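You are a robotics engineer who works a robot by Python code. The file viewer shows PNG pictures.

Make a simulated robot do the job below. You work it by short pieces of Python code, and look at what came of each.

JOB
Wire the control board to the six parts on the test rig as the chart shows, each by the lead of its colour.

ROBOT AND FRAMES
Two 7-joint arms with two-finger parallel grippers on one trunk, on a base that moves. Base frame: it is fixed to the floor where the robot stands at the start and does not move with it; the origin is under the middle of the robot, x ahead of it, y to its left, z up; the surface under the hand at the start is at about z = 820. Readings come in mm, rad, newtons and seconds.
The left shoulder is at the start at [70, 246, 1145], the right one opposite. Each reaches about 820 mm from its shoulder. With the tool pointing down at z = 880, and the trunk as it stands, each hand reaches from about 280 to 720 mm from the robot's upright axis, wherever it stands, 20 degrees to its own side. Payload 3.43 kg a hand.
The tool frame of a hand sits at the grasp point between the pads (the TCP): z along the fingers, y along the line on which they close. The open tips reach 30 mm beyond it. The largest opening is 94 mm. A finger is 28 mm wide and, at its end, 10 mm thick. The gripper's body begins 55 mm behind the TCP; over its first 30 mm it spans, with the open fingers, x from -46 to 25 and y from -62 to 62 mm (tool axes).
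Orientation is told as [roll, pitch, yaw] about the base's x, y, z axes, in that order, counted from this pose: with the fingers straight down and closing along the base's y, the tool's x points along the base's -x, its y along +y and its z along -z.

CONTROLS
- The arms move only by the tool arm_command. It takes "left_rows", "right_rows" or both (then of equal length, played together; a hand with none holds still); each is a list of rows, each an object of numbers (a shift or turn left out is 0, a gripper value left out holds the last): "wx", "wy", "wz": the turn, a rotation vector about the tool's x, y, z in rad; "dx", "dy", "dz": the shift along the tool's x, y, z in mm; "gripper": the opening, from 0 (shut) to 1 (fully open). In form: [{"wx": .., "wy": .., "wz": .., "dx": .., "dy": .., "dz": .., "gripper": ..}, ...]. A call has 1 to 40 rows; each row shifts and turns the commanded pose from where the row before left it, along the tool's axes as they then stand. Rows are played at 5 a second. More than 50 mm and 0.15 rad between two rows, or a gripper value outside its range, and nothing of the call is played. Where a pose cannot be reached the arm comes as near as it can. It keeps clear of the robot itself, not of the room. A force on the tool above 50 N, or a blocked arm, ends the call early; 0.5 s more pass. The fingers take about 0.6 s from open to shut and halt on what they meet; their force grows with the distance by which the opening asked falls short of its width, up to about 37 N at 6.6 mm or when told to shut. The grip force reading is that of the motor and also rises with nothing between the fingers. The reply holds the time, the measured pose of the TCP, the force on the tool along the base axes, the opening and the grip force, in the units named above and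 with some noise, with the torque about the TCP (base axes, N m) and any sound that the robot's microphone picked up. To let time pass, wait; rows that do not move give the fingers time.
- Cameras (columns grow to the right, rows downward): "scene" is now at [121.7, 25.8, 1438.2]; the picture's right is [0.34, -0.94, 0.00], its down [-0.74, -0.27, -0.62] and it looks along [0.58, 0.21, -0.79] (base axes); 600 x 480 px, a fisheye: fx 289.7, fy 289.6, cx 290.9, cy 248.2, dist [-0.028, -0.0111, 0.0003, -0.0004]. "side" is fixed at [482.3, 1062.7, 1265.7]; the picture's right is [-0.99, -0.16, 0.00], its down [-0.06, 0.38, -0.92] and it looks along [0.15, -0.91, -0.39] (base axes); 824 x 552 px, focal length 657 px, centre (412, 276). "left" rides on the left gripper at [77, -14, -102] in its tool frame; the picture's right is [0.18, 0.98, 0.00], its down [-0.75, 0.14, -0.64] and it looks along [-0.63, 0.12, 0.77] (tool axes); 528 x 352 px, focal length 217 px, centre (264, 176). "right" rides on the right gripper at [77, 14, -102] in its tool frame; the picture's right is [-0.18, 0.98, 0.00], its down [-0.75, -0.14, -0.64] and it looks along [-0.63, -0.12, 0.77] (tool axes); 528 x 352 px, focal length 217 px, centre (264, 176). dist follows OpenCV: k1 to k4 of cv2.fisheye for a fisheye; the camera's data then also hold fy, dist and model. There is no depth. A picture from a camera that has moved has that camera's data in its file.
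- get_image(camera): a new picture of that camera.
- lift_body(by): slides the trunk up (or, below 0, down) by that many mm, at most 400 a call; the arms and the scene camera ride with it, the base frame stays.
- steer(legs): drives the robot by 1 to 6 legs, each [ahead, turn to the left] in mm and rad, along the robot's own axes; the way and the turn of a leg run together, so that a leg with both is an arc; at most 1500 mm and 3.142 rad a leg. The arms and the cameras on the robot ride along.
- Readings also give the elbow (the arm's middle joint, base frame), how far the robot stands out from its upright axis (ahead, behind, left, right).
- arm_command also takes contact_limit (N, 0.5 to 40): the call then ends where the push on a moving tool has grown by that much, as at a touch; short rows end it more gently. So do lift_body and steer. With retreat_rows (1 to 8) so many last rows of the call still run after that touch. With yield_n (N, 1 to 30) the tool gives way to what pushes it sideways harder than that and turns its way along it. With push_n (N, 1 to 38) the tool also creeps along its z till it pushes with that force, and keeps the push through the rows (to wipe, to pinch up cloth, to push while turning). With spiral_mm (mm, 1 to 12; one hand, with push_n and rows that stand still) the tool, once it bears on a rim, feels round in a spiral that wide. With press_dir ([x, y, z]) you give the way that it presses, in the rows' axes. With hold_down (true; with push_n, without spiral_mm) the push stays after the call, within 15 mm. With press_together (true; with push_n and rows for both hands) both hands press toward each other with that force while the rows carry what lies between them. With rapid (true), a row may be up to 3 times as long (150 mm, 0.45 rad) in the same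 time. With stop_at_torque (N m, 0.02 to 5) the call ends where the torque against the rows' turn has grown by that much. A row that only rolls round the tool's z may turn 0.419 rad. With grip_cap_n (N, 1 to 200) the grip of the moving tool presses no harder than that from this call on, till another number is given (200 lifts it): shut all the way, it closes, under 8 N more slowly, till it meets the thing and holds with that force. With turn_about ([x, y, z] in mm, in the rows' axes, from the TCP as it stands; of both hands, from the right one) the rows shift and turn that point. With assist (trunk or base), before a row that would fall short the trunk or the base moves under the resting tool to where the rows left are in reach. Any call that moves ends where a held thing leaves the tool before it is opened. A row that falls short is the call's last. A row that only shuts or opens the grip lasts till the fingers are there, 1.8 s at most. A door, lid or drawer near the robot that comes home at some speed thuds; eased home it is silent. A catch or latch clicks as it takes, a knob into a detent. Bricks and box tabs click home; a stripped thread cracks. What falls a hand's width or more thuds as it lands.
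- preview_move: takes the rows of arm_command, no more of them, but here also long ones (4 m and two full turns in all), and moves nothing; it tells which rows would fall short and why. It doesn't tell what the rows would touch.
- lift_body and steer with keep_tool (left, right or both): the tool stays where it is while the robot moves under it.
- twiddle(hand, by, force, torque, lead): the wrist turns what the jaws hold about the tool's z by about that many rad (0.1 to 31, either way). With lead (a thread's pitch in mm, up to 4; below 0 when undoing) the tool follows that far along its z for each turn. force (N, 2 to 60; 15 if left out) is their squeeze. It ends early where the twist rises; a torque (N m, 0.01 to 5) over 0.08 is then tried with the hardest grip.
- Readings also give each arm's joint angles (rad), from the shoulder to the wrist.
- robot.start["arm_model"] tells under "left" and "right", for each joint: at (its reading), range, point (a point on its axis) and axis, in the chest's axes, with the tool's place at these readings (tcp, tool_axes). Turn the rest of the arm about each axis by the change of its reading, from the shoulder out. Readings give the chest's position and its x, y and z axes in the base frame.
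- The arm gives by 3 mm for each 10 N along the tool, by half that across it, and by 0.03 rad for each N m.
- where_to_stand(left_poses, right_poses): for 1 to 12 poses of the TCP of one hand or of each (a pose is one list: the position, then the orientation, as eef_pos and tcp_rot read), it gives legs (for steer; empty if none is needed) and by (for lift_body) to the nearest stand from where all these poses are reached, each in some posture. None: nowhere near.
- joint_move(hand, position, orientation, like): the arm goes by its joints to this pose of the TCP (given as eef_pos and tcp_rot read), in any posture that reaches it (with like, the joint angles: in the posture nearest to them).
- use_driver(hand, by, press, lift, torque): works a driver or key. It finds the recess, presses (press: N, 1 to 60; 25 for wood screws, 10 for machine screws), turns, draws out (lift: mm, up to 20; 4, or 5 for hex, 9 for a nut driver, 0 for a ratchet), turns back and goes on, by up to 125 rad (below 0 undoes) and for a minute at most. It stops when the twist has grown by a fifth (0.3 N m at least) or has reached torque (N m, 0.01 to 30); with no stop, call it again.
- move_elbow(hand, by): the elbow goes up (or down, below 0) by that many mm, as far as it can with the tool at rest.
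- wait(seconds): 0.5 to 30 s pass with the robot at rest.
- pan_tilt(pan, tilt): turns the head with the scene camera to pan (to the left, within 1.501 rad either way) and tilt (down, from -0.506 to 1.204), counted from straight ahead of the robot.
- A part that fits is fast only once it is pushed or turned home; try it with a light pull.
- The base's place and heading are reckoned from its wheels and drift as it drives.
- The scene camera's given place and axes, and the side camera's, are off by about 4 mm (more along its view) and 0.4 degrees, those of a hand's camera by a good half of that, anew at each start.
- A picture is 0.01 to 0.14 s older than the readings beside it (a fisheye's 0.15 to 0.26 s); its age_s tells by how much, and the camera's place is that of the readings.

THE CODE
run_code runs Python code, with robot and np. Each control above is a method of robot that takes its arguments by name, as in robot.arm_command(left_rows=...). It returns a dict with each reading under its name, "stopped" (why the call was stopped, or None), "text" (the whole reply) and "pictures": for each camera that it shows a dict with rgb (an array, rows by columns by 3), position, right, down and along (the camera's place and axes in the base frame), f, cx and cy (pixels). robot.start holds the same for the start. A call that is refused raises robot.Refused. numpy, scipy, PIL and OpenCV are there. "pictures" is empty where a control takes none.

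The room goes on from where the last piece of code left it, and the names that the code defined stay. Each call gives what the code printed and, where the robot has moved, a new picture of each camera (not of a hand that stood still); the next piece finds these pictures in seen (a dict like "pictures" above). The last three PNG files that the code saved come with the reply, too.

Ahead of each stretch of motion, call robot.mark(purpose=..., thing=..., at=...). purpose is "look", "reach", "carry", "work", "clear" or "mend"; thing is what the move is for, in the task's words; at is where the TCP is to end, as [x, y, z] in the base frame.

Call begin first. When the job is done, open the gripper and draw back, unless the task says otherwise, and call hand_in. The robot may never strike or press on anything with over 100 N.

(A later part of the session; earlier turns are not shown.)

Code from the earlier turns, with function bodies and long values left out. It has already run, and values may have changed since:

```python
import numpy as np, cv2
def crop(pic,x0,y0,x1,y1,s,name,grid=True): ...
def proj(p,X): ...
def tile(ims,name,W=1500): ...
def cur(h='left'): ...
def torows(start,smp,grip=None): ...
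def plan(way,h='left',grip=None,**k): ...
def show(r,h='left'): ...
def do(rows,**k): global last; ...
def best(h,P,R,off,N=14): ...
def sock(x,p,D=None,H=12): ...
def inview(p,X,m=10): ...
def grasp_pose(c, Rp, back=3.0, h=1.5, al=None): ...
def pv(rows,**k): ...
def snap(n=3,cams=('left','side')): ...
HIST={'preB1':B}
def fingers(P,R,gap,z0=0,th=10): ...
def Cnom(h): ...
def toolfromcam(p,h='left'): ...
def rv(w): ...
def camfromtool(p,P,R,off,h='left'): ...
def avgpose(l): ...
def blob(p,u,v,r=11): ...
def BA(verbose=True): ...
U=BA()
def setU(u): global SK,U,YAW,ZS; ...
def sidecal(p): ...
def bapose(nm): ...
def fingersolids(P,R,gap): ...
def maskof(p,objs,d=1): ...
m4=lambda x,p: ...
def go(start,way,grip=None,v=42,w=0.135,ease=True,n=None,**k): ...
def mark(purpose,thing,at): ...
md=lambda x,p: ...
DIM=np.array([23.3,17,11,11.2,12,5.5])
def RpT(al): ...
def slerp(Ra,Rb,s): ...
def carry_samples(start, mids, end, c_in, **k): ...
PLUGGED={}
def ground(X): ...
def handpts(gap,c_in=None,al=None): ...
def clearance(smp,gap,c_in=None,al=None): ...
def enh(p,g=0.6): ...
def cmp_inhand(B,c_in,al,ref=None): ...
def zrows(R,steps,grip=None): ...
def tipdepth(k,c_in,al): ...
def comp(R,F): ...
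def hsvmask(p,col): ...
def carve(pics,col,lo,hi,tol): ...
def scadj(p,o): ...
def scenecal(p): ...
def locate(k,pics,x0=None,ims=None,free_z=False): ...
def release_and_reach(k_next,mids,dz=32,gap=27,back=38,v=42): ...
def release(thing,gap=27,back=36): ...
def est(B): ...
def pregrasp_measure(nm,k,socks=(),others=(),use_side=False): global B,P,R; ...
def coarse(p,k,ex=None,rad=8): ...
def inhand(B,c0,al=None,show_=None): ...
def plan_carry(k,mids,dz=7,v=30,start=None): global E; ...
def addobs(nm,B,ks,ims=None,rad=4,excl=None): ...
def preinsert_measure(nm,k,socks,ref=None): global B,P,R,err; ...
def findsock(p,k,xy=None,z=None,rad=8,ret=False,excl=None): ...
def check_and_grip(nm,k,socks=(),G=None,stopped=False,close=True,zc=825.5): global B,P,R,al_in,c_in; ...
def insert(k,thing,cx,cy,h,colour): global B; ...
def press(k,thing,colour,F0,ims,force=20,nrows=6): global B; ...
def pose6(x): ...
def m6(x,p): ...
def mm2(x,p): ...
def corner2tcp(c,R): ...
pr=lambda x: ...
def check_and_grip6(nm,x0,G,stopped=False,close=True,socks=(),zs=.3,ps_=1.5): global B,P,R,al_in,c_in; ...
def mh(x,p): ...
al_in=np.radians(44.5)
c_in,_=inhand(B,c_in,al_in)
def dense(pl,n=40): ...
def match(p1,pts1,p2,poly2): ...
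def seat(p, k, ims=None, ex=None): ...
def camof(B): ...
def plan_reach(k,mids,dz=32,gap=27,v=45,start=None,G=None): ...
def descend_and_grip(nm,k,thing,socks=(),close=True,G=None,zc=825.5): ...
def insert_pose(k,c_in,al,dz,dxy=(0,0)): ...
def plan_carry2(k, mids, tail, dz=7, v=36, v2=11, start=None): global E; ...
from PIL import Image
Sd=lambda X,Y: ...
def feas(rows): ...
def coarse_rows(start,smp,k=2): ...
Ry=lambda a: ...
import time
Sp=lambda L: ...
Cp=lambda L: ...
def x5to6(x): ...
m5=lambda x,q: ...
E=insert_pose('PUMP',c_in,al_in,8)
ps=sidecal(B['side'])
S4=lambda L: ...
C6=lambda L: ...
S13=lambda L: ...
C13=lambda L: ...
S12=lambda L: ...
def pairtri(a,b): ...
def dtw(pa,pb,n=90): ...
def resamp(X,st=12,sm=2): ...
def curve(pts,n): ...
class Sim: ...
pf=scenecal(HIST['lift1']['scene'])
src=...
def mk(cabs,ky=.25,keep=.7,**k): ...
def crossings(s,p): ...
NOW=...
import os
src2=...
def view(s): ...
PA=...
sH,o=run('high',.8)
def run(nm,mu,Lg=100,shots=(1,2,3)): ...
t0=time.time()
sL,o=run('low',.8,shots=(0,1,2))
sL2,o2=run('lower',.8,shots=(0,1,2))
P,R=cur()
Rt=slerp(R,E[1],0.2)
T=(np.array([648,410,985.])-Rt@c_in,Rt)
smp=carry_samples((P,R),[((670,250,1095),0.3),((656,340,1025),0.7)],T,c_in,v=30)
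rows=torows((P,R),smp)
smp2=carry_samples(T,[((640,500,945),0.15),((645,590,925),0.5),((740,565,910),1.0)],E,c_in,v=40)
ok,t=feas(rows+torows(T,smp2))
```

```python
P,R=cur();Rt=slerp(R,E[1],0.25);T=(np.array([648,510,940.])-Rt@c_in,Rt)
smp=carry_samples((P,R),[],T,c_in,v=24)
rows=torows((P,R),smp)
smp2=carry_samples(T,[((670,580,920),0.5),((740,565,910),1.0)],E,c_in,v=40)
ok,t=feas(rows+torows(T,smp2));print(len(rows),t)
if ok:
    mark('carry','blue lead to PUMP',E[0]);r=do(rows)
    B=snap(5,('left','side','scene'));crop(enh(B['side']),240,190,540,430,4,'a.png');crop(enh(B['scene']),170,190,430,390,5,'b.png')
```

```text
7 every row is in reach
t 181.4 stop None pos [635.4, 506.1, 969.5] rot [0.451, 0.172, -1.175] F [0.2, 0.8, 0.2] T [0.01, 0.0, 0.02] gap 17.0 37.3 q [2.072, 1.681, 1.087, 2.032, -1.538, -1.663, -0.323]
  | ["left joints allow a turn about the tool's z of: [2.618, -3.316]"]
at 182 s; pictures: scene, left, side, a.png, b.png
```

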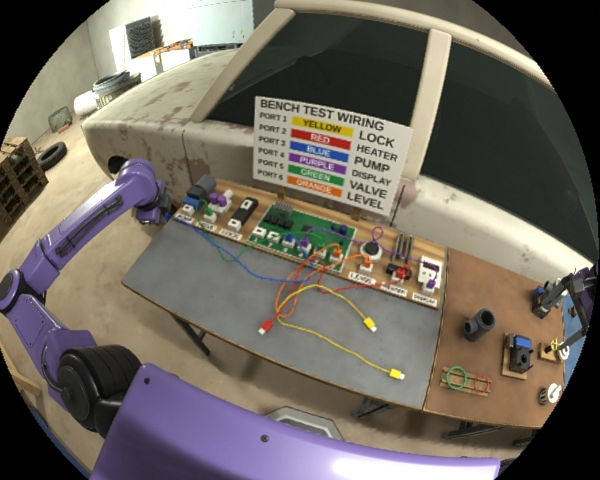

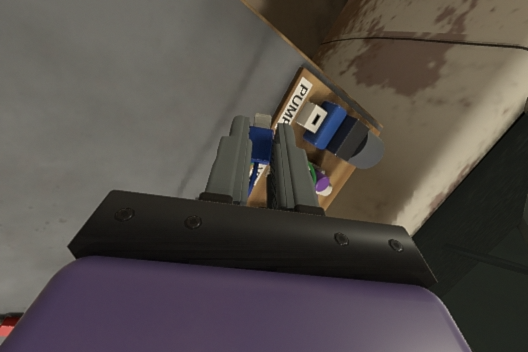

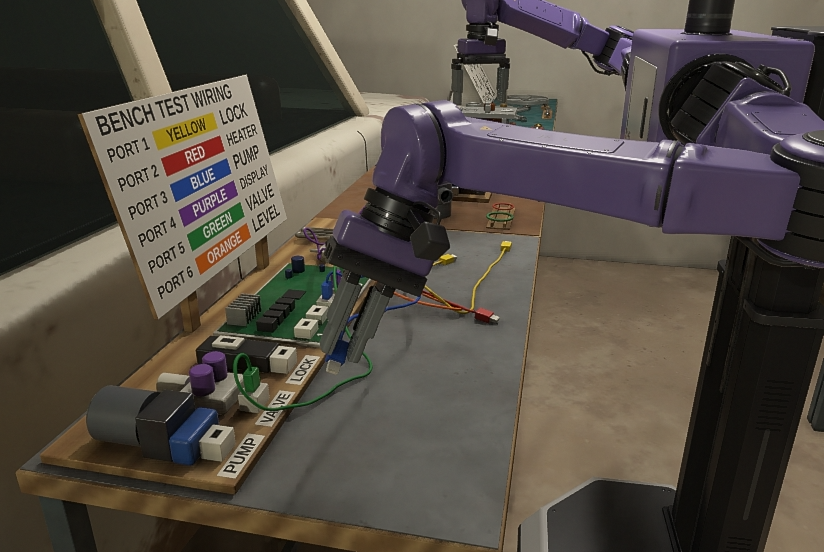

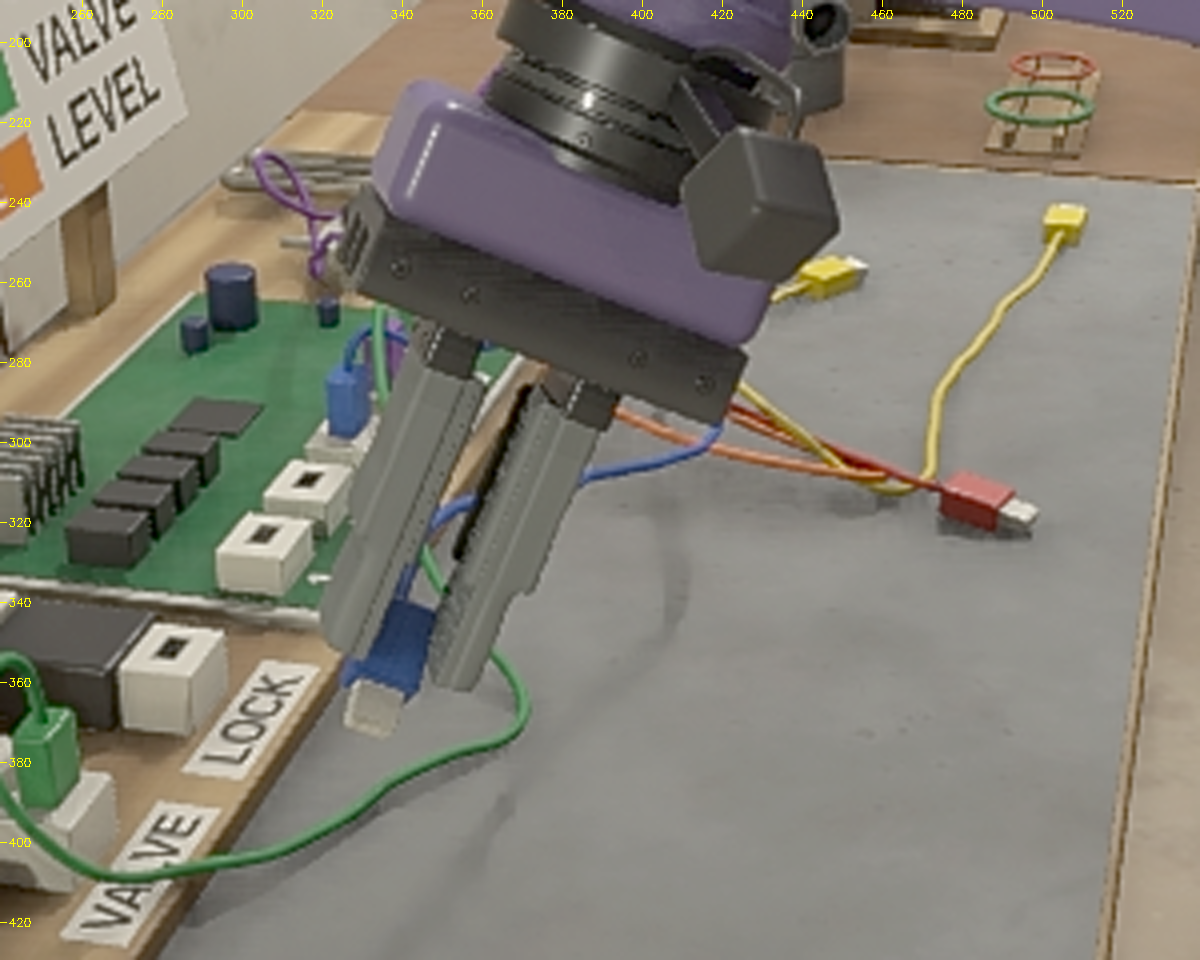

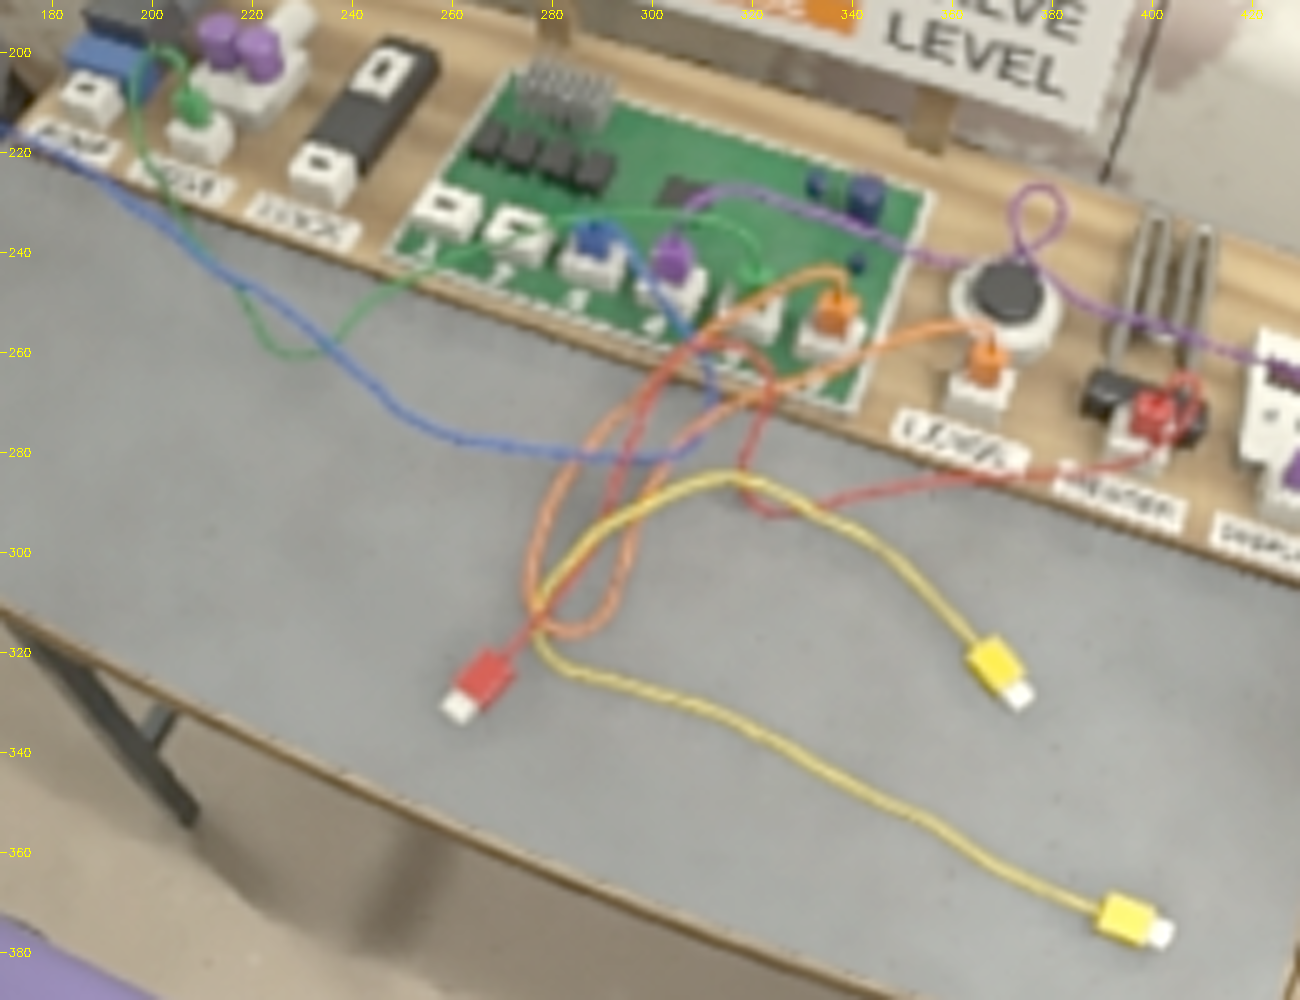

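```python
P,R=cur();E=insert_pose('PUMP',c_in,al_in,8)
smp=carry_samples((P,R),[((682,572,925),0.5),((742,566,912),0.93),((764,550,898),1.0)],E,c_in,v=22,w=.125)
clearance(smp,17,c_in,al_in);rows=torows((P,R),smp);ok,t=feas(rows);print(len(rows),t)
if ok:
    r=do(rows);preinsert_measure('prePU','PUMP',('PUMP',))
    B2_=snap(5,('scene',));crop(enh(B2_['scene']),170,190,430,390,5,'b.png')
```

```text
fing [107, 105, 103, 98, 94, 90, 87, 85, 82, 80, 66, 51, 33, 23]
  body [160, 161, 161, 156, 152, 148, 145, 143, 141, 139, 135, 127, 116, 109]
  cam [217, 210, 201, 189, 177, 166, 155, 145, 136, 127, 117, 105, 93, 86]
  plug [94, 91, 87, 83, 80, 77, 74, 72, 70, 68, 48, 26, 14, 7]
14 every row is in reach
t 184.8 stop None pos [745.2, 547.6, 906.0] rot [0.003, -0.659, -0.061] F [-1.0, -1.1, -0.5] T [0.05, 0.02, -0.02] gap 17.0 36.9 q [1.977, 1.442, 0.874, 1.497, -1.276, -0.724, 0.133]
  | ["left joints allow a turn about the tool's z of: [3.142, -2.793]"]
 obs PUMP [ 0.76 -0.44] 13.0
 hp [-0.16  0.33 -0.27  0.19  0.17  0.09] L [-1.6   3.23  0.29] ZS 853.77
 tip-hole [-0.74  0.5   8.18] tilt deg [-1.51  0.24] yaw err -0.2255769538525647
at 185 s; pictures: scene, left, side, a.png, b.png
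```

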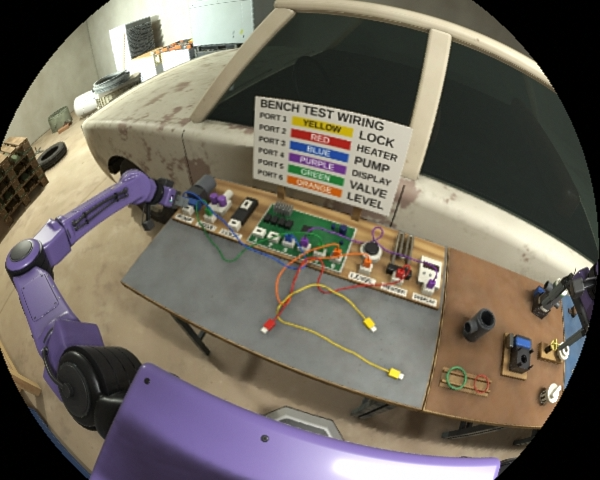

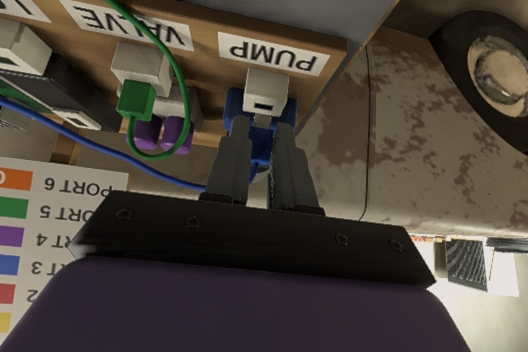

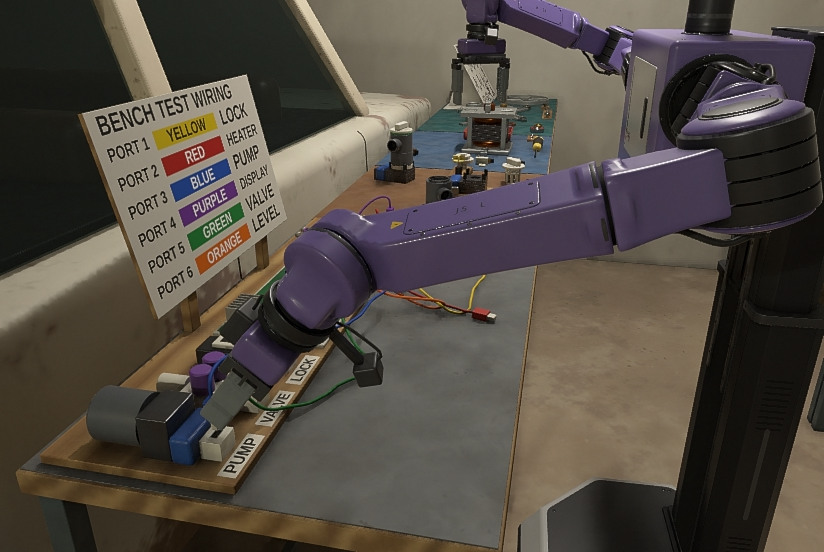

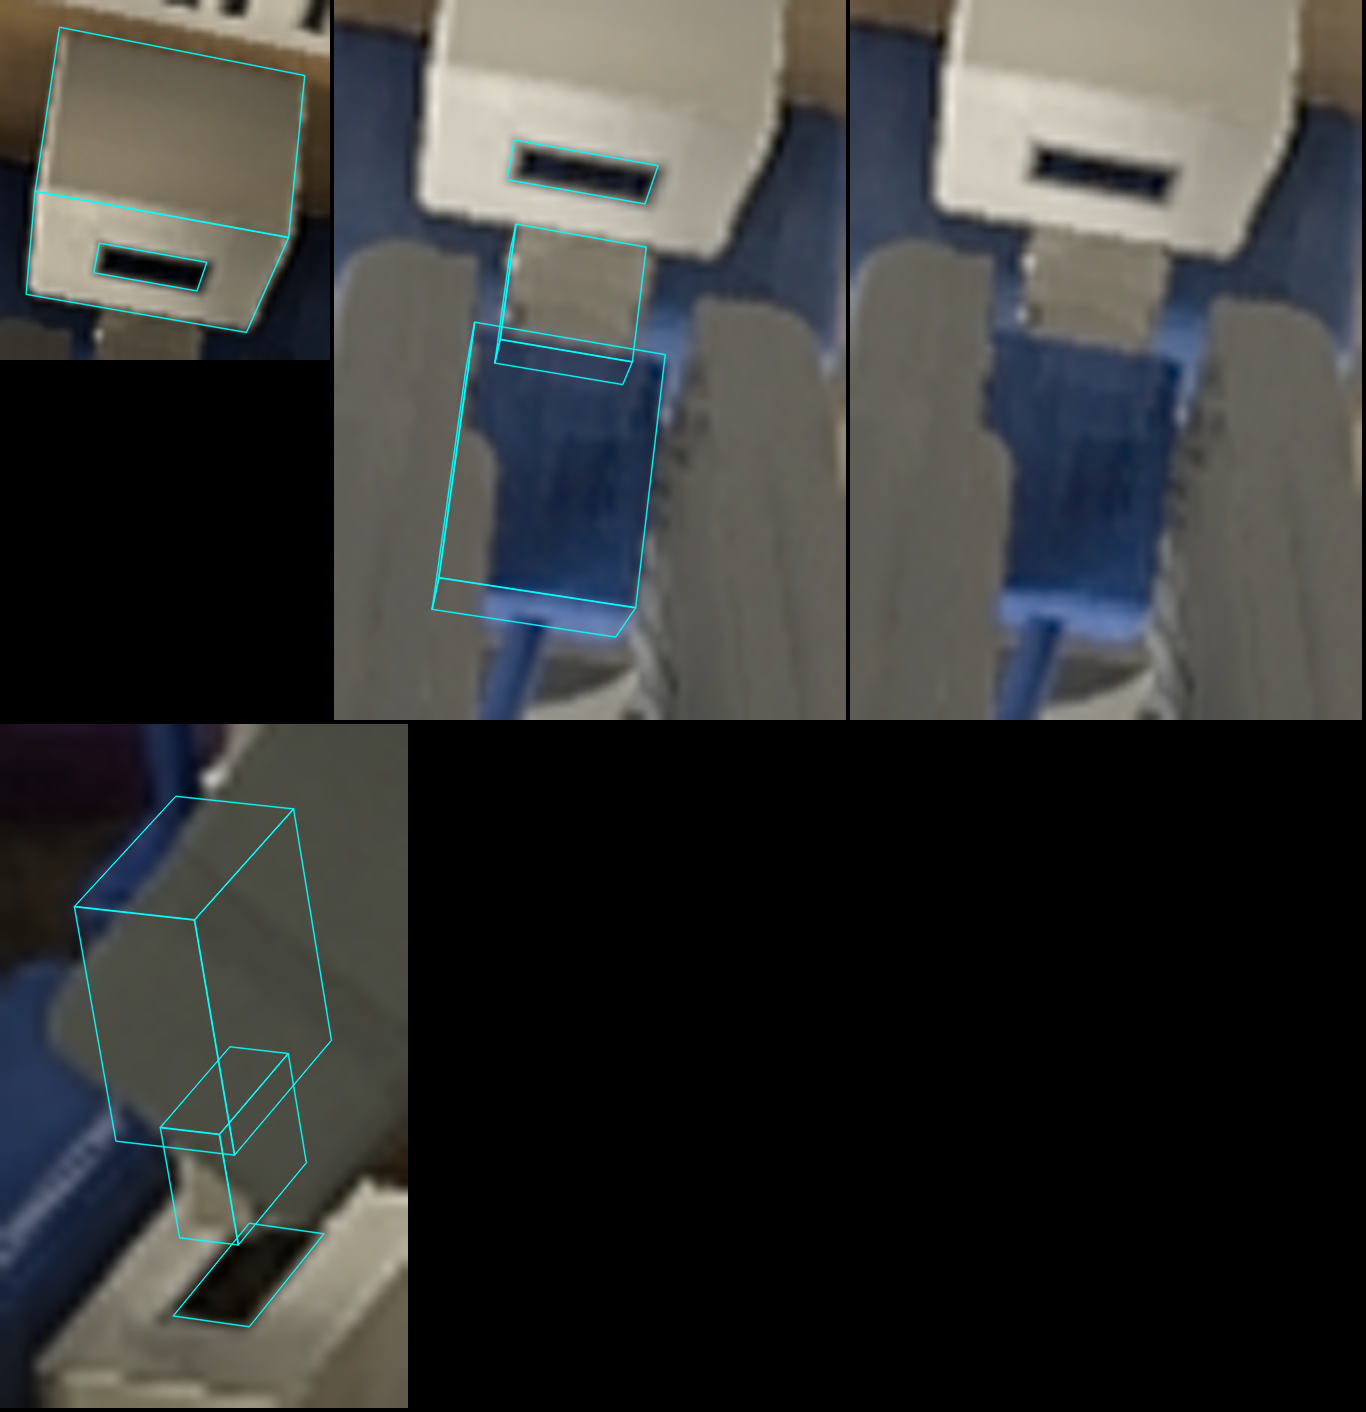

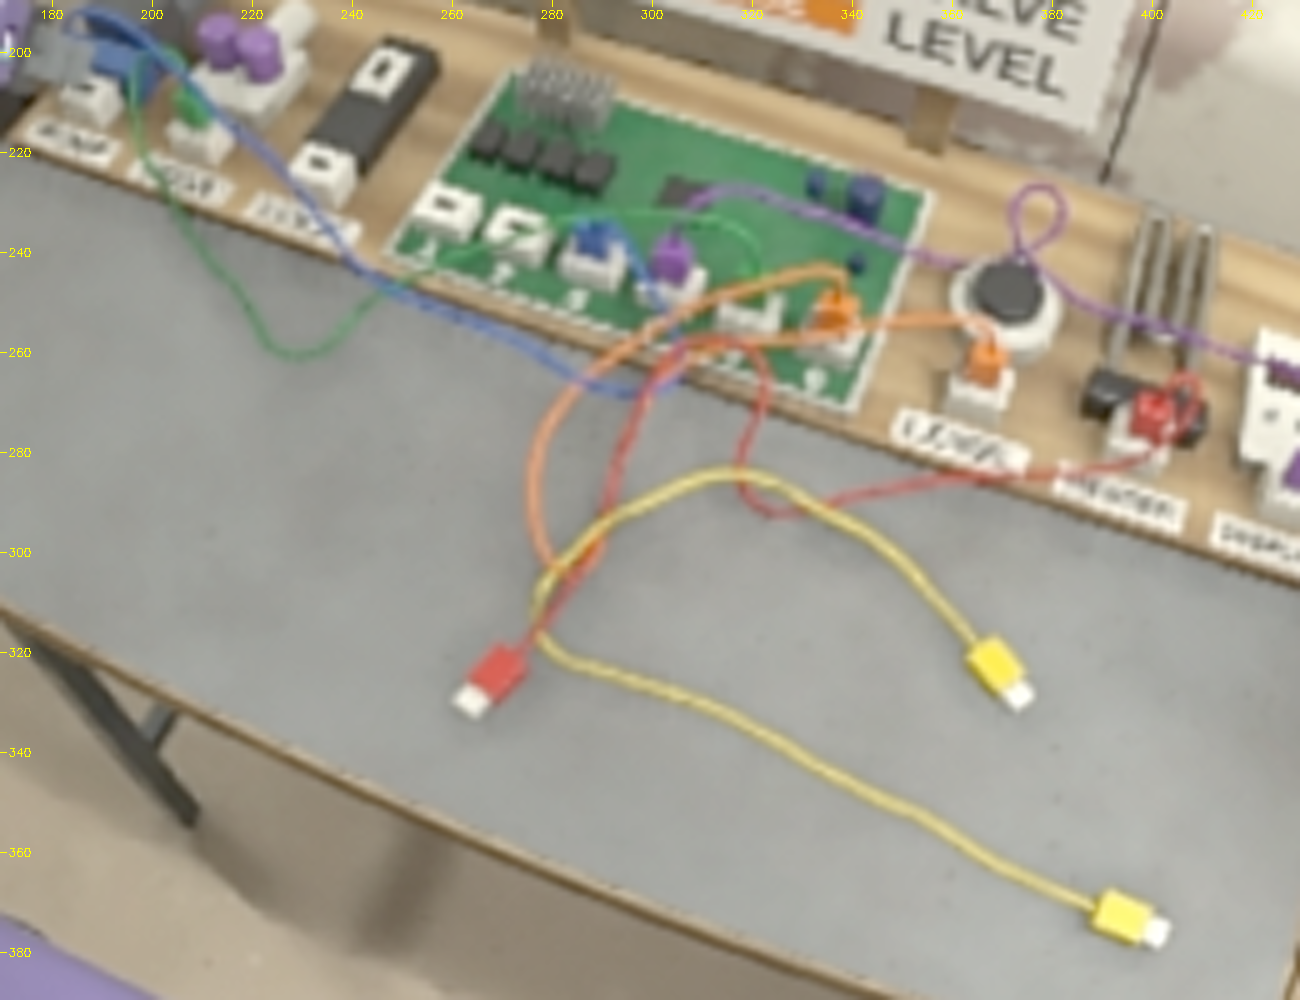

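```python
ok=insert('PUMP','blue lead in PUMP',1.2,-0.5,err[2],'blue');print(ok,PLUGGED)
```

```text
t 186.5 stop None pos [747.7, 546.6, 893.7] rot [0.004, -0.667, -0.06] F [3.1, 0.1, 2.7] T [0.05, -0.14, 0.01] gap 17.0 36.3 q [1.951, 1.422, 0.857, 1.482, -1.274, -0.665, 0.11]
  | ["left joints allow a turn about the tool's z of: [3.142, -2.793]"]
 depth 4.1 dF [4.1 1.2 3.2]
t 187.9 stop None pos [747.6, 545.6, 884.6] rot [0.0, -0.68, -0.054] F [-2.0, 3.2, 14.0] T [0.06, -0.29, 0.04] gap 17.0 36.6 q [1.927, 1.408, 0.845, 1.468, -1.267, -0.614, 0.091]
  | ["left joints allow a turn about the tool's z of: [2.967, -2.967]", 'heard: snap']
 tip [  2.11  -1.79 -12.2 ]
t 189.1 stop None pos [747.9, 545.6, 884.8] rot [-0.004, -0.671, -0.052] F [-0.4, 1.1, 3.2] T [-0.05, -0.16, 0.01] gap 17.0 36.6 q [1.939, 1.412, 0.843, 1.475, -1.272, -0.634, 0.105]
  | ["left joints allow a turn about the tool's z of: [3.142, -4.538]"]
 tip [  2.01  -1.91 -12.23] dF [0.1  1.65 3.45]
True {'3': 'blue', '6': 'orange', 'LEVEL': 'orange', 'HEATER': 'red', '4': 'purple', '5': 'green', 'DISPLAY': 'purple', 'VALVE': 'green', 'PUMP': 'blue'}
at 189 s; pictures: scene, left, side, a.png
```

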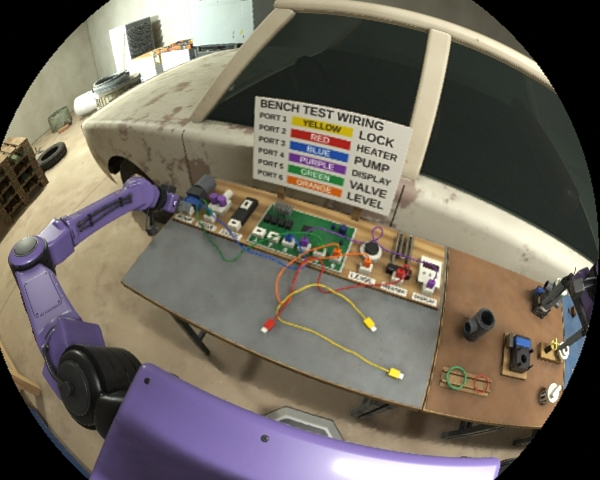

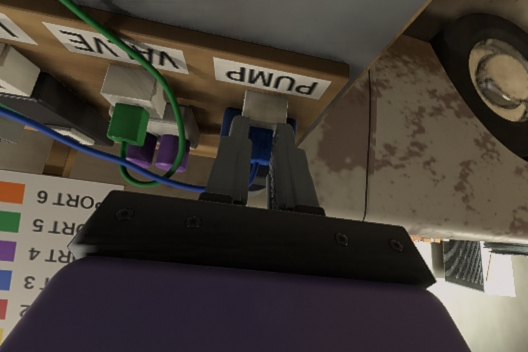

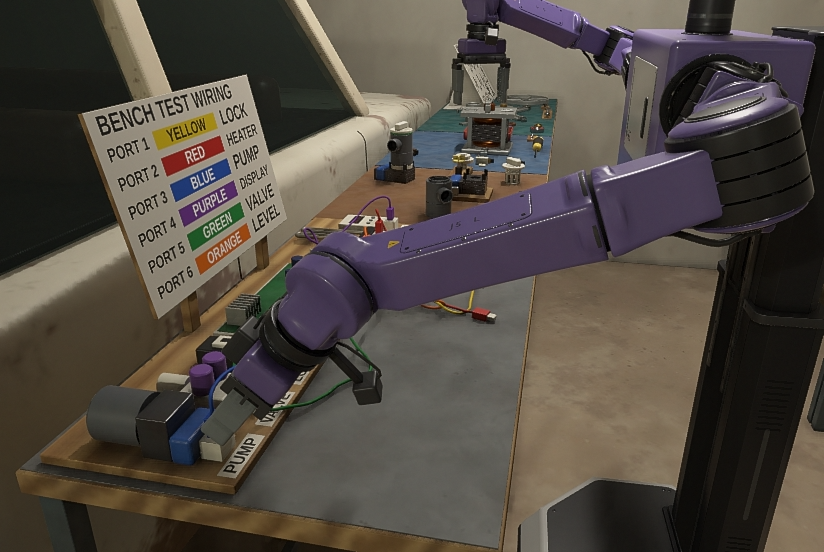

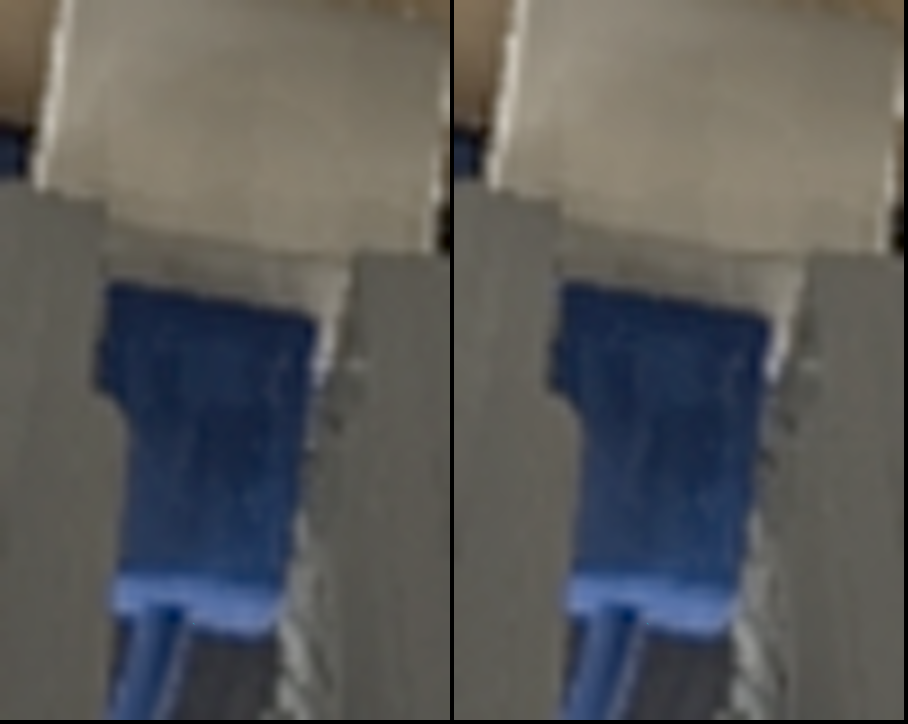

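```python
P,R=cur();mark('work','blue lead in PUMP, light pull',P+[0,0,1])
r=do(zrows(R,[[-.1,0.2,1.5],[-.1,0.15,1.4],[-.1,0.1,1.2],[0,0,0],[0,0,0]]),contact_limit=8.5);print(tipdepth('PUMP',c_in,al_in))
B=snap();tile(cmp_inhand(B,c_in,al_in)[1:],'a.png')
```

```text
t 190.3 stop None pos [747.7, 546.7, 886.1] rot [-0.008, -0.656, -0.054] F [1.3, -2.2, -5.5] T [-0.14, 0.06, -0.04] gap 17.0 37.1 q [1.944, 1.41, 0.845, 1.468, -1.244, -0.656, 0.089]
  | ["left joints allow a turn about the tool's z of: [3.142, -4.538]"]
[  1.15  -1.02 -11.29]
at 190 s; pictures: scene, side, a.png
```

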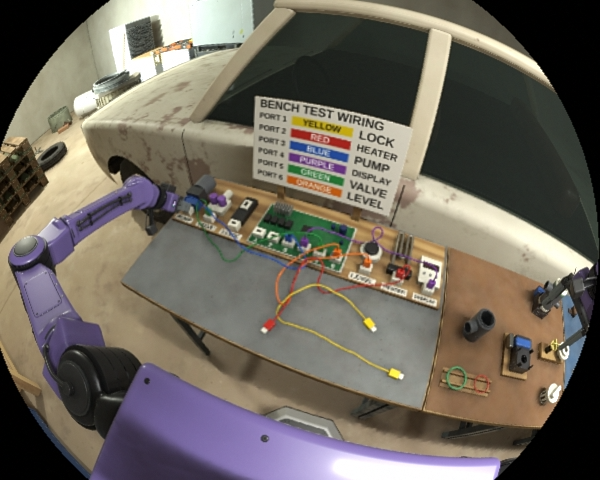

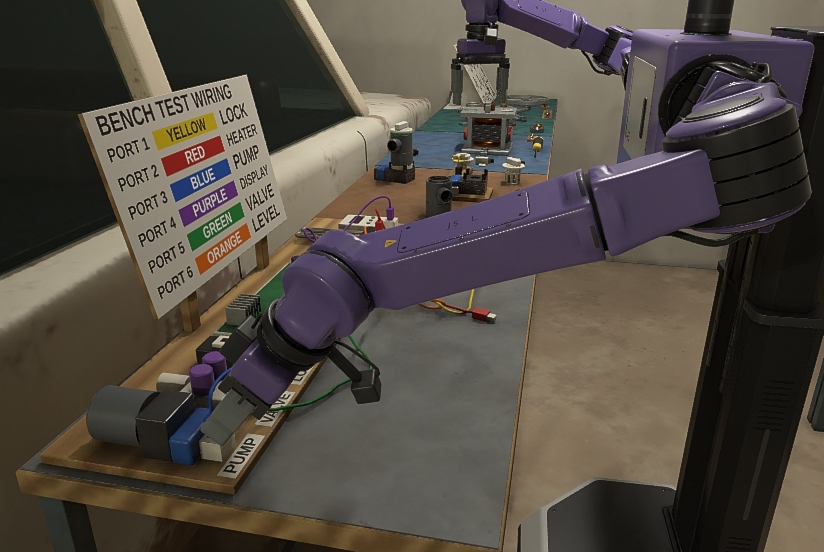

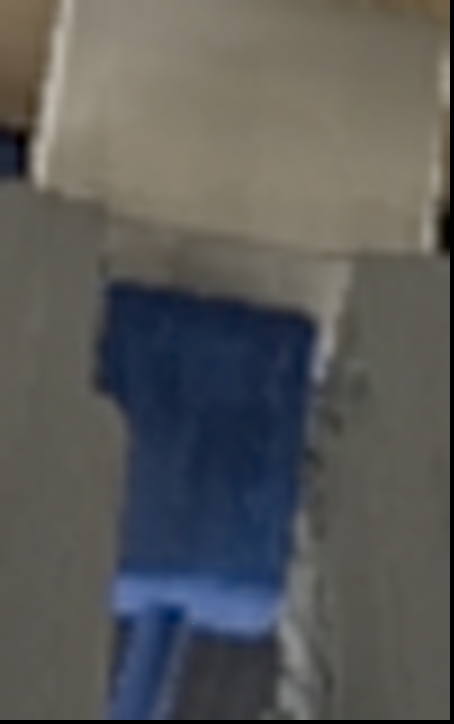

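```python
B=snap(9);p=camfromtool(B['left'],np.zeros(3),np.eye(3),U['L']);Rp=RpT(al_in)
g=B['left']['rgb'].astype(float)
from scipy.ndimage import map_coordinates
def prof(img,p,c,Rp,lat):
    t=np.arange(-4,14,.25);pts=c+Rp[:,0]*(DIM[0]/2+t[:,None])+Rp[:,2]*5.5+Rp[:,1]*lat;uv=proj(p,pts)-.5
    return t,np.array([map_coordinates(img[:,:,k],[uv[:,1],uv[:,0]],order=1) for k in range(3)]).T
import matplotlib
```

```text
Traceback (most recent call last):
  File "code134", line 7, in <module>
    import matplotlib
ModuleNotFoundError: No module named 'matplotlib'
at 190 s; pictures: none, as the robot has not moved
```

```python
def bandview(B,c_in,al_in,name='a.png'):
    p=camfromtool(B['left'],np.zeros(3),np.eye(3),U['L']);Rp=RpT(al_in);x0,y0,x1,y1=240,108,284,140;s=24
    im=B['left']['rgb'][y0:y1,x0:x1].astype(float);im=np.clip((im-im.min())/(im.max()-im.min()),0,1)**.8*255
    im=cv2.resize(im.astype(np.uint8),None,fx=s,fy=s,interpolation=cv2.INTER_CUBIC);im2=im.copy()
    def ln(a,b,col):
        uv=(proj(p,np.array([a,b]))-[x0,y0])*s;cv2.line(im2,tuple(uv[0].astype(int)),tuple(uv[1].astype(int)),col,1,cv2.LINE_AA)
    f=c_in+Rp[:,0]*DIM[0]/2
    ln(f+Rp[:,2]*5.5-Rp[:,1]*8.5,f+Rp[:,2]*5.5+Rp[:,1]*8.5,(0,255,255))
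    for gp,col in[(0,(0,255,0)),(1,(255,255,0)),(2,(255,0,0))]:ln(f+Rp[:,0]*gp+Rp[:,2]*12-Rp[:,1]*3,f+Rp[:,0]*gp+Rp[:,2]*12+Rp[:,1]*3,col)
    tile([im,im2],name,2200)
bandview(B,c_in,al_in)
```

```text
at 190 s; pictures: none, as the robot has not moved
```

```python
im=Image.open('a.png');print(im.size);im.resize((im.width*3//4,im.height*3//4),Image.LANCZOS).save('b.png')
```

```text
(2120, 772)
at 190 s; pictures: b.png
```

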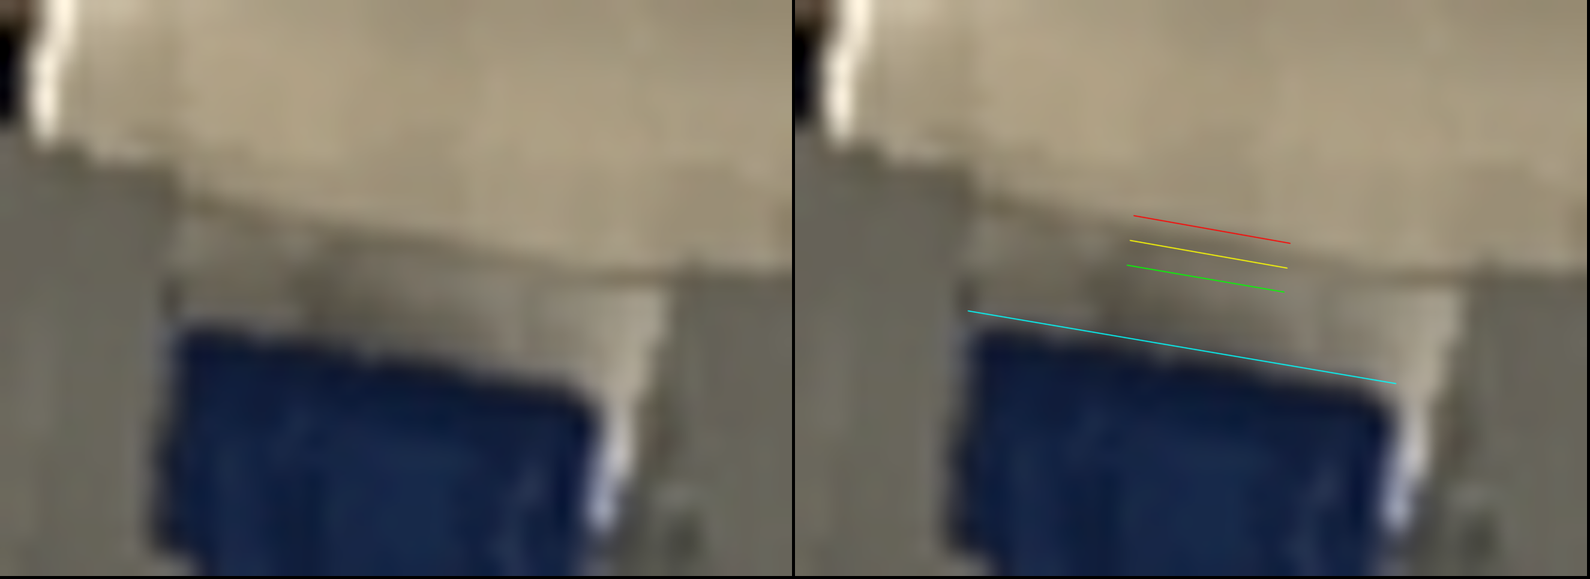

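```python
Bpull=B
R=cur()[1];d=R.T@np.array([0.08,0.03,-1]);d/=np.linalg.norm(d)
mark('work','blue lead in PUMP, press home',insert_pose('PUMP',c_in,al_in,-11.2)[0]);r=do([{'dx':0.}]*6,push_n=24,press_dir=[float(a) for a in d]);print(tipdepth('PUMP',c_in,al_in))
B=snap(9)
def band2(Bs,name):
    o=[]
    for Bx in Bs:
        im=Bx['left']['rgb'][100:140,236:290].astype(float);im=np.clip((im-im.min())/(im.max()-im.min()),0,1)**.8*255
        im=cv2.resize(im.astype(np.uint8),None,fx=15,fy=15,interpolation=cv2.INTER_CUBIC)
        for y in range(0,600,75):cv2.line(im,(380,y),(400,y),(0,255,255),1)
        o.append(im)
    tile(o,name,1700)
band2([Bpull,B],'a.png')
```

```text
t 191.8 stop None pos [746.8, 546.9, 885.2] rot [-0.004, -0.692, -0.052] F [-5.2, 0.0, 22.6] T [-0.16, -0.47, -0.06] gap 17.0 36.6 q [1.923, 1.407, 0.838, 1.459, -1.243, -0.592, 0.056]
  | ["left joints allow a turn about the tool's z of: [2.967, -4.538]"]
[  1.82  -0.66 -11.3 ]
at 192 s; pictures: scene, right, side, a.png
```

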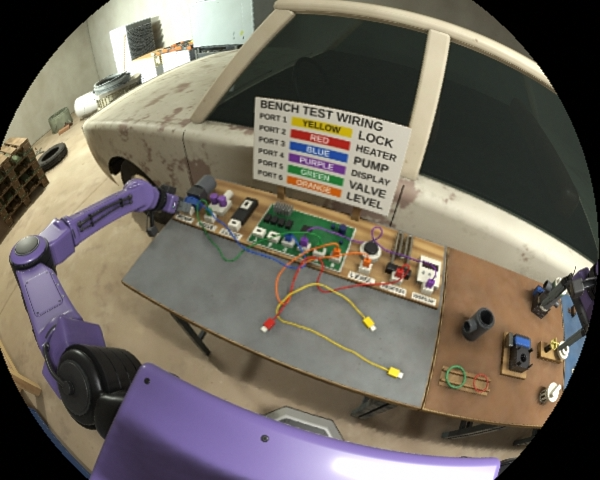

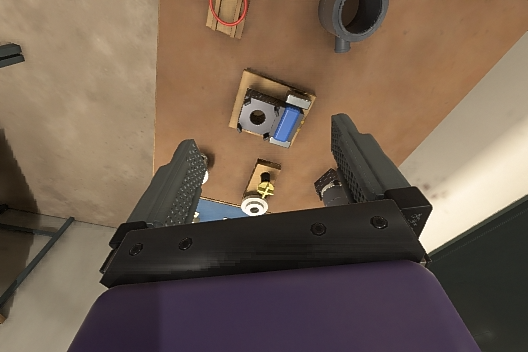

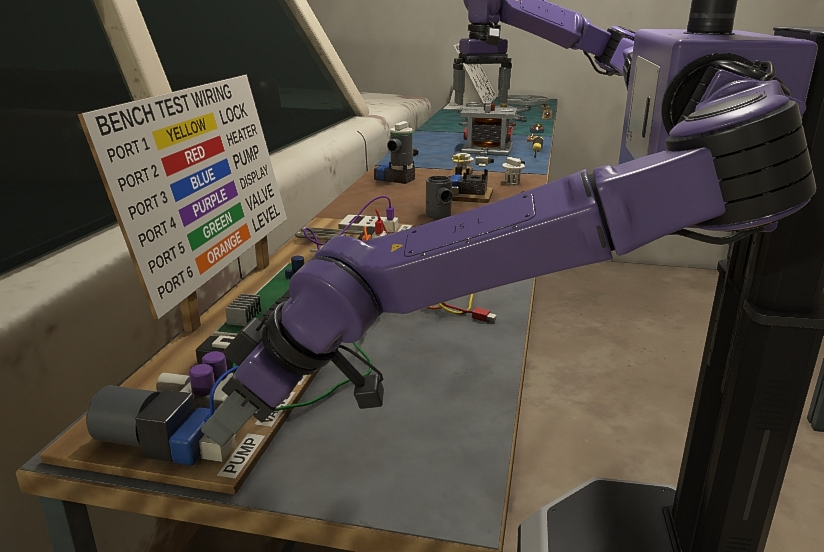

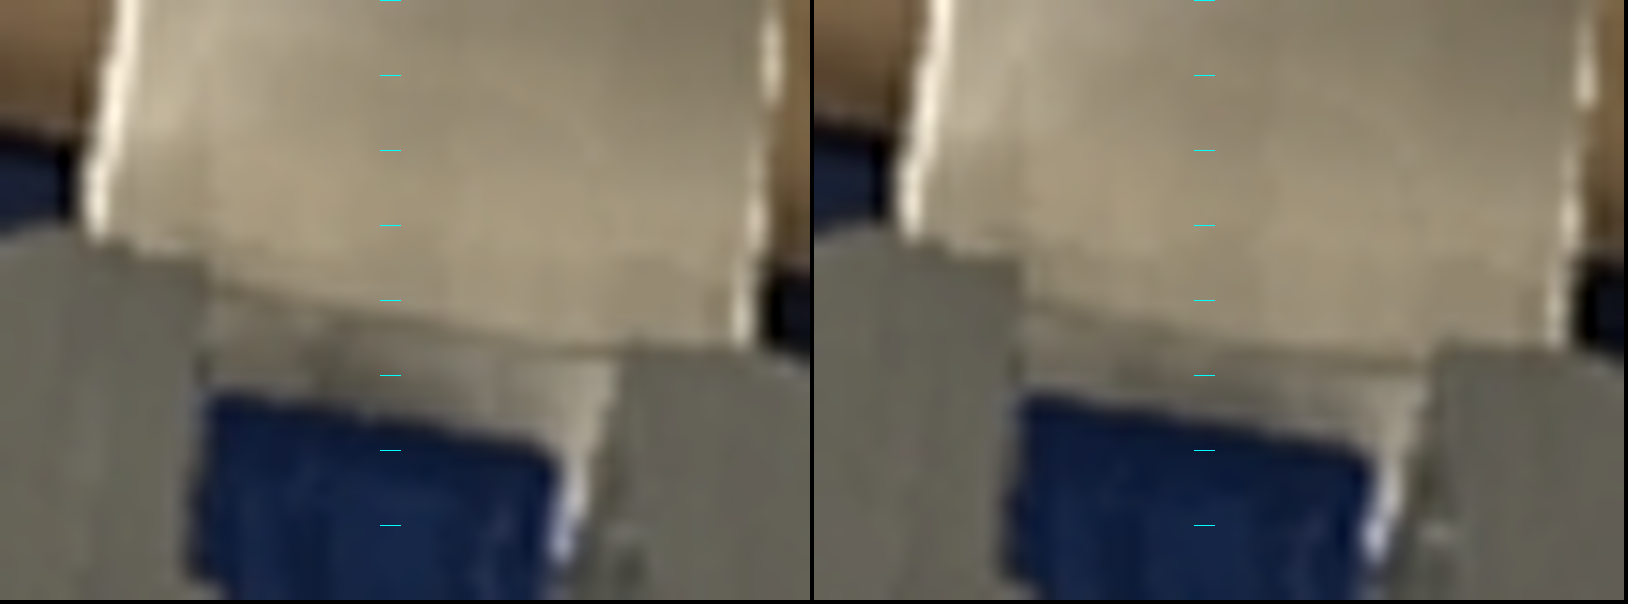

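```python
P,R=cur();F=np.array(r['left_wrist_force']);up=0.46*(F[2]-1.5);d=np.array([0.12*F[0]-0.06*up,0.18*F[1],up])
mark('clear','blue lead in PUMP',P-R[:,2]*36+[0,0,4]);r=do(zrows(R,[d*.4,d*.35,d*.25,[0,0,0]]))
if abs(r['left_wrist_force'][2])<7:
    r=release('blue lead in PUMP')
    B=snap(7,('left','side','scene'));HIST['relPU']=B;ims=[]
    seat(sidecal(B['side']),'PUMP',ims);seat(camfromtool(B['left'],*est(B),U['L']),'PUMP',ims)
    ims.append(cv2.resize(enh(B['side'])['rgb'][385:470,185:260],None,fx=9,fy=9,interpolation=cv2.INTER_CUBIC));tile(ims,'a.png',1800)
    crop(enh(B['scene']),170,190,430,390,6,'b.png')
```

```text
t 192.6 stop None pos [747.3, 547.0, 885.6] rot [-0.007, -0.678, -0.053] F [-1.7, -1.3, 10.4] T [-0.12, -0.3, -0.05] gap 17.0 36.2 q [1.937, 1.41, 0.836, 1.464, -1.244, -0.62, 0.073]
  | ["left joints allow a turn about the tool's z of: [2.967, -2.967]"]
at 193 s; pictures: scene, side
```

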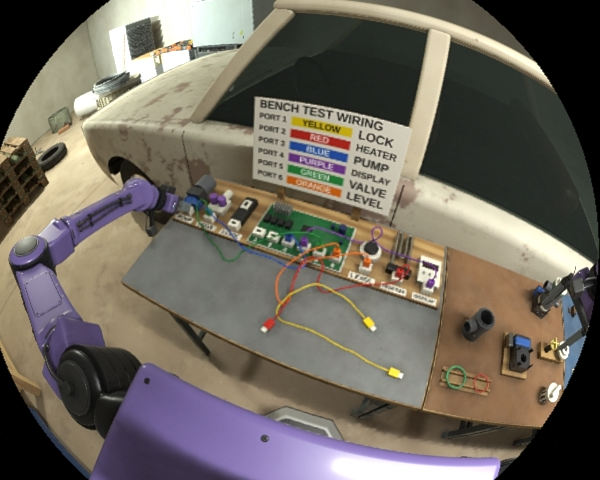

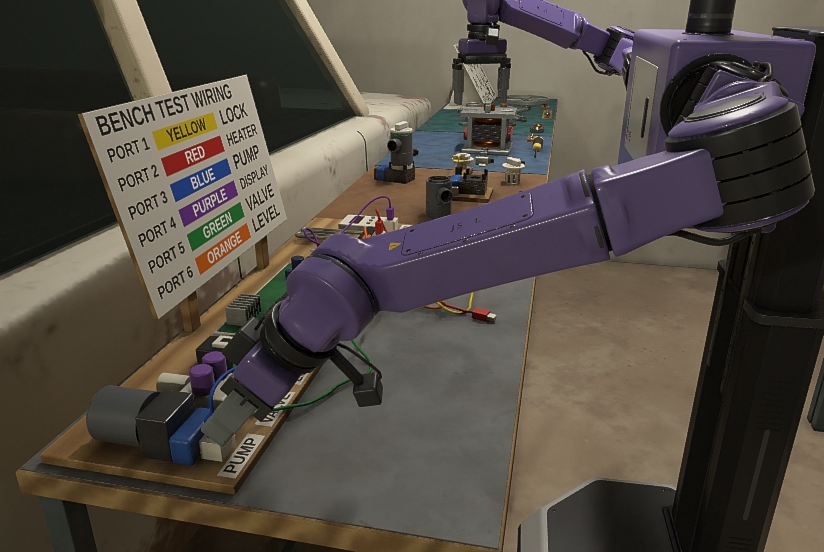

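```python
P,R=cur();r=do(zrows(R,[[-.2,-.1,2.0],[-.1,-.1,1.6],[0,0,0],[0,0,0]]))
if abs(r['left_wrist_force'][2])<6.5:
    r=release('blue lead in PUMP')
    B=snap(7,('left','side','scene'));HIST['relPU']=B;ims=[]
    seat(sidecal(B['side']),'PUMP',ims);seat(camfromtool(B['left'],*est(B),U['L']),'PUMP',ims)
    ims.append(cv2.resize(enh(B['side'])['rgb'][385:470,185:260],None,fx=9,fy=9,interpolation=cv2.INTER_CUBIC));tile(ims,'a.png',1800)
    crop(enh(B['scene']),170,190,430,390,6,'b.png')
```

```text
t 193.5 stop None pos [746.6, 547.0, 886.1] rot [-0.006, -0.669, -0.053] F [-0.1, -1.2, 3.2] T [-0.14, -0.22, -0.04] gap 17.0 37.4 q [1.944, 1.41, 0.836, 1.468, -1.248, -0.634, 0.082]
  | ["left joints allow a turn about the tool's z of: [2.967, -4.538]"]
t 195.7 stop None pos [724.0, 551.4, 916.6] rot [0.0, -0.658, -0.056] F [-0.4, 0.0, -0.1] T [0.0, 0.02, -0.03] gap 26.9 0.2 q [2.051, 1.536, 0.869, 1.576, -1.321, -0.805, 0.168]
  | ["left joints allow a turn about the tool's z of: [3.142, -2.793]"]
 seat PUMP gap 1.0 off [ 0.82 -1.99 -2.21] 11.4
 seat PUMP gap 2.09 off [-5.51  1.    1.79] 11.3
at 196 s; pictures: scene, left, side, a.png, b.png
```

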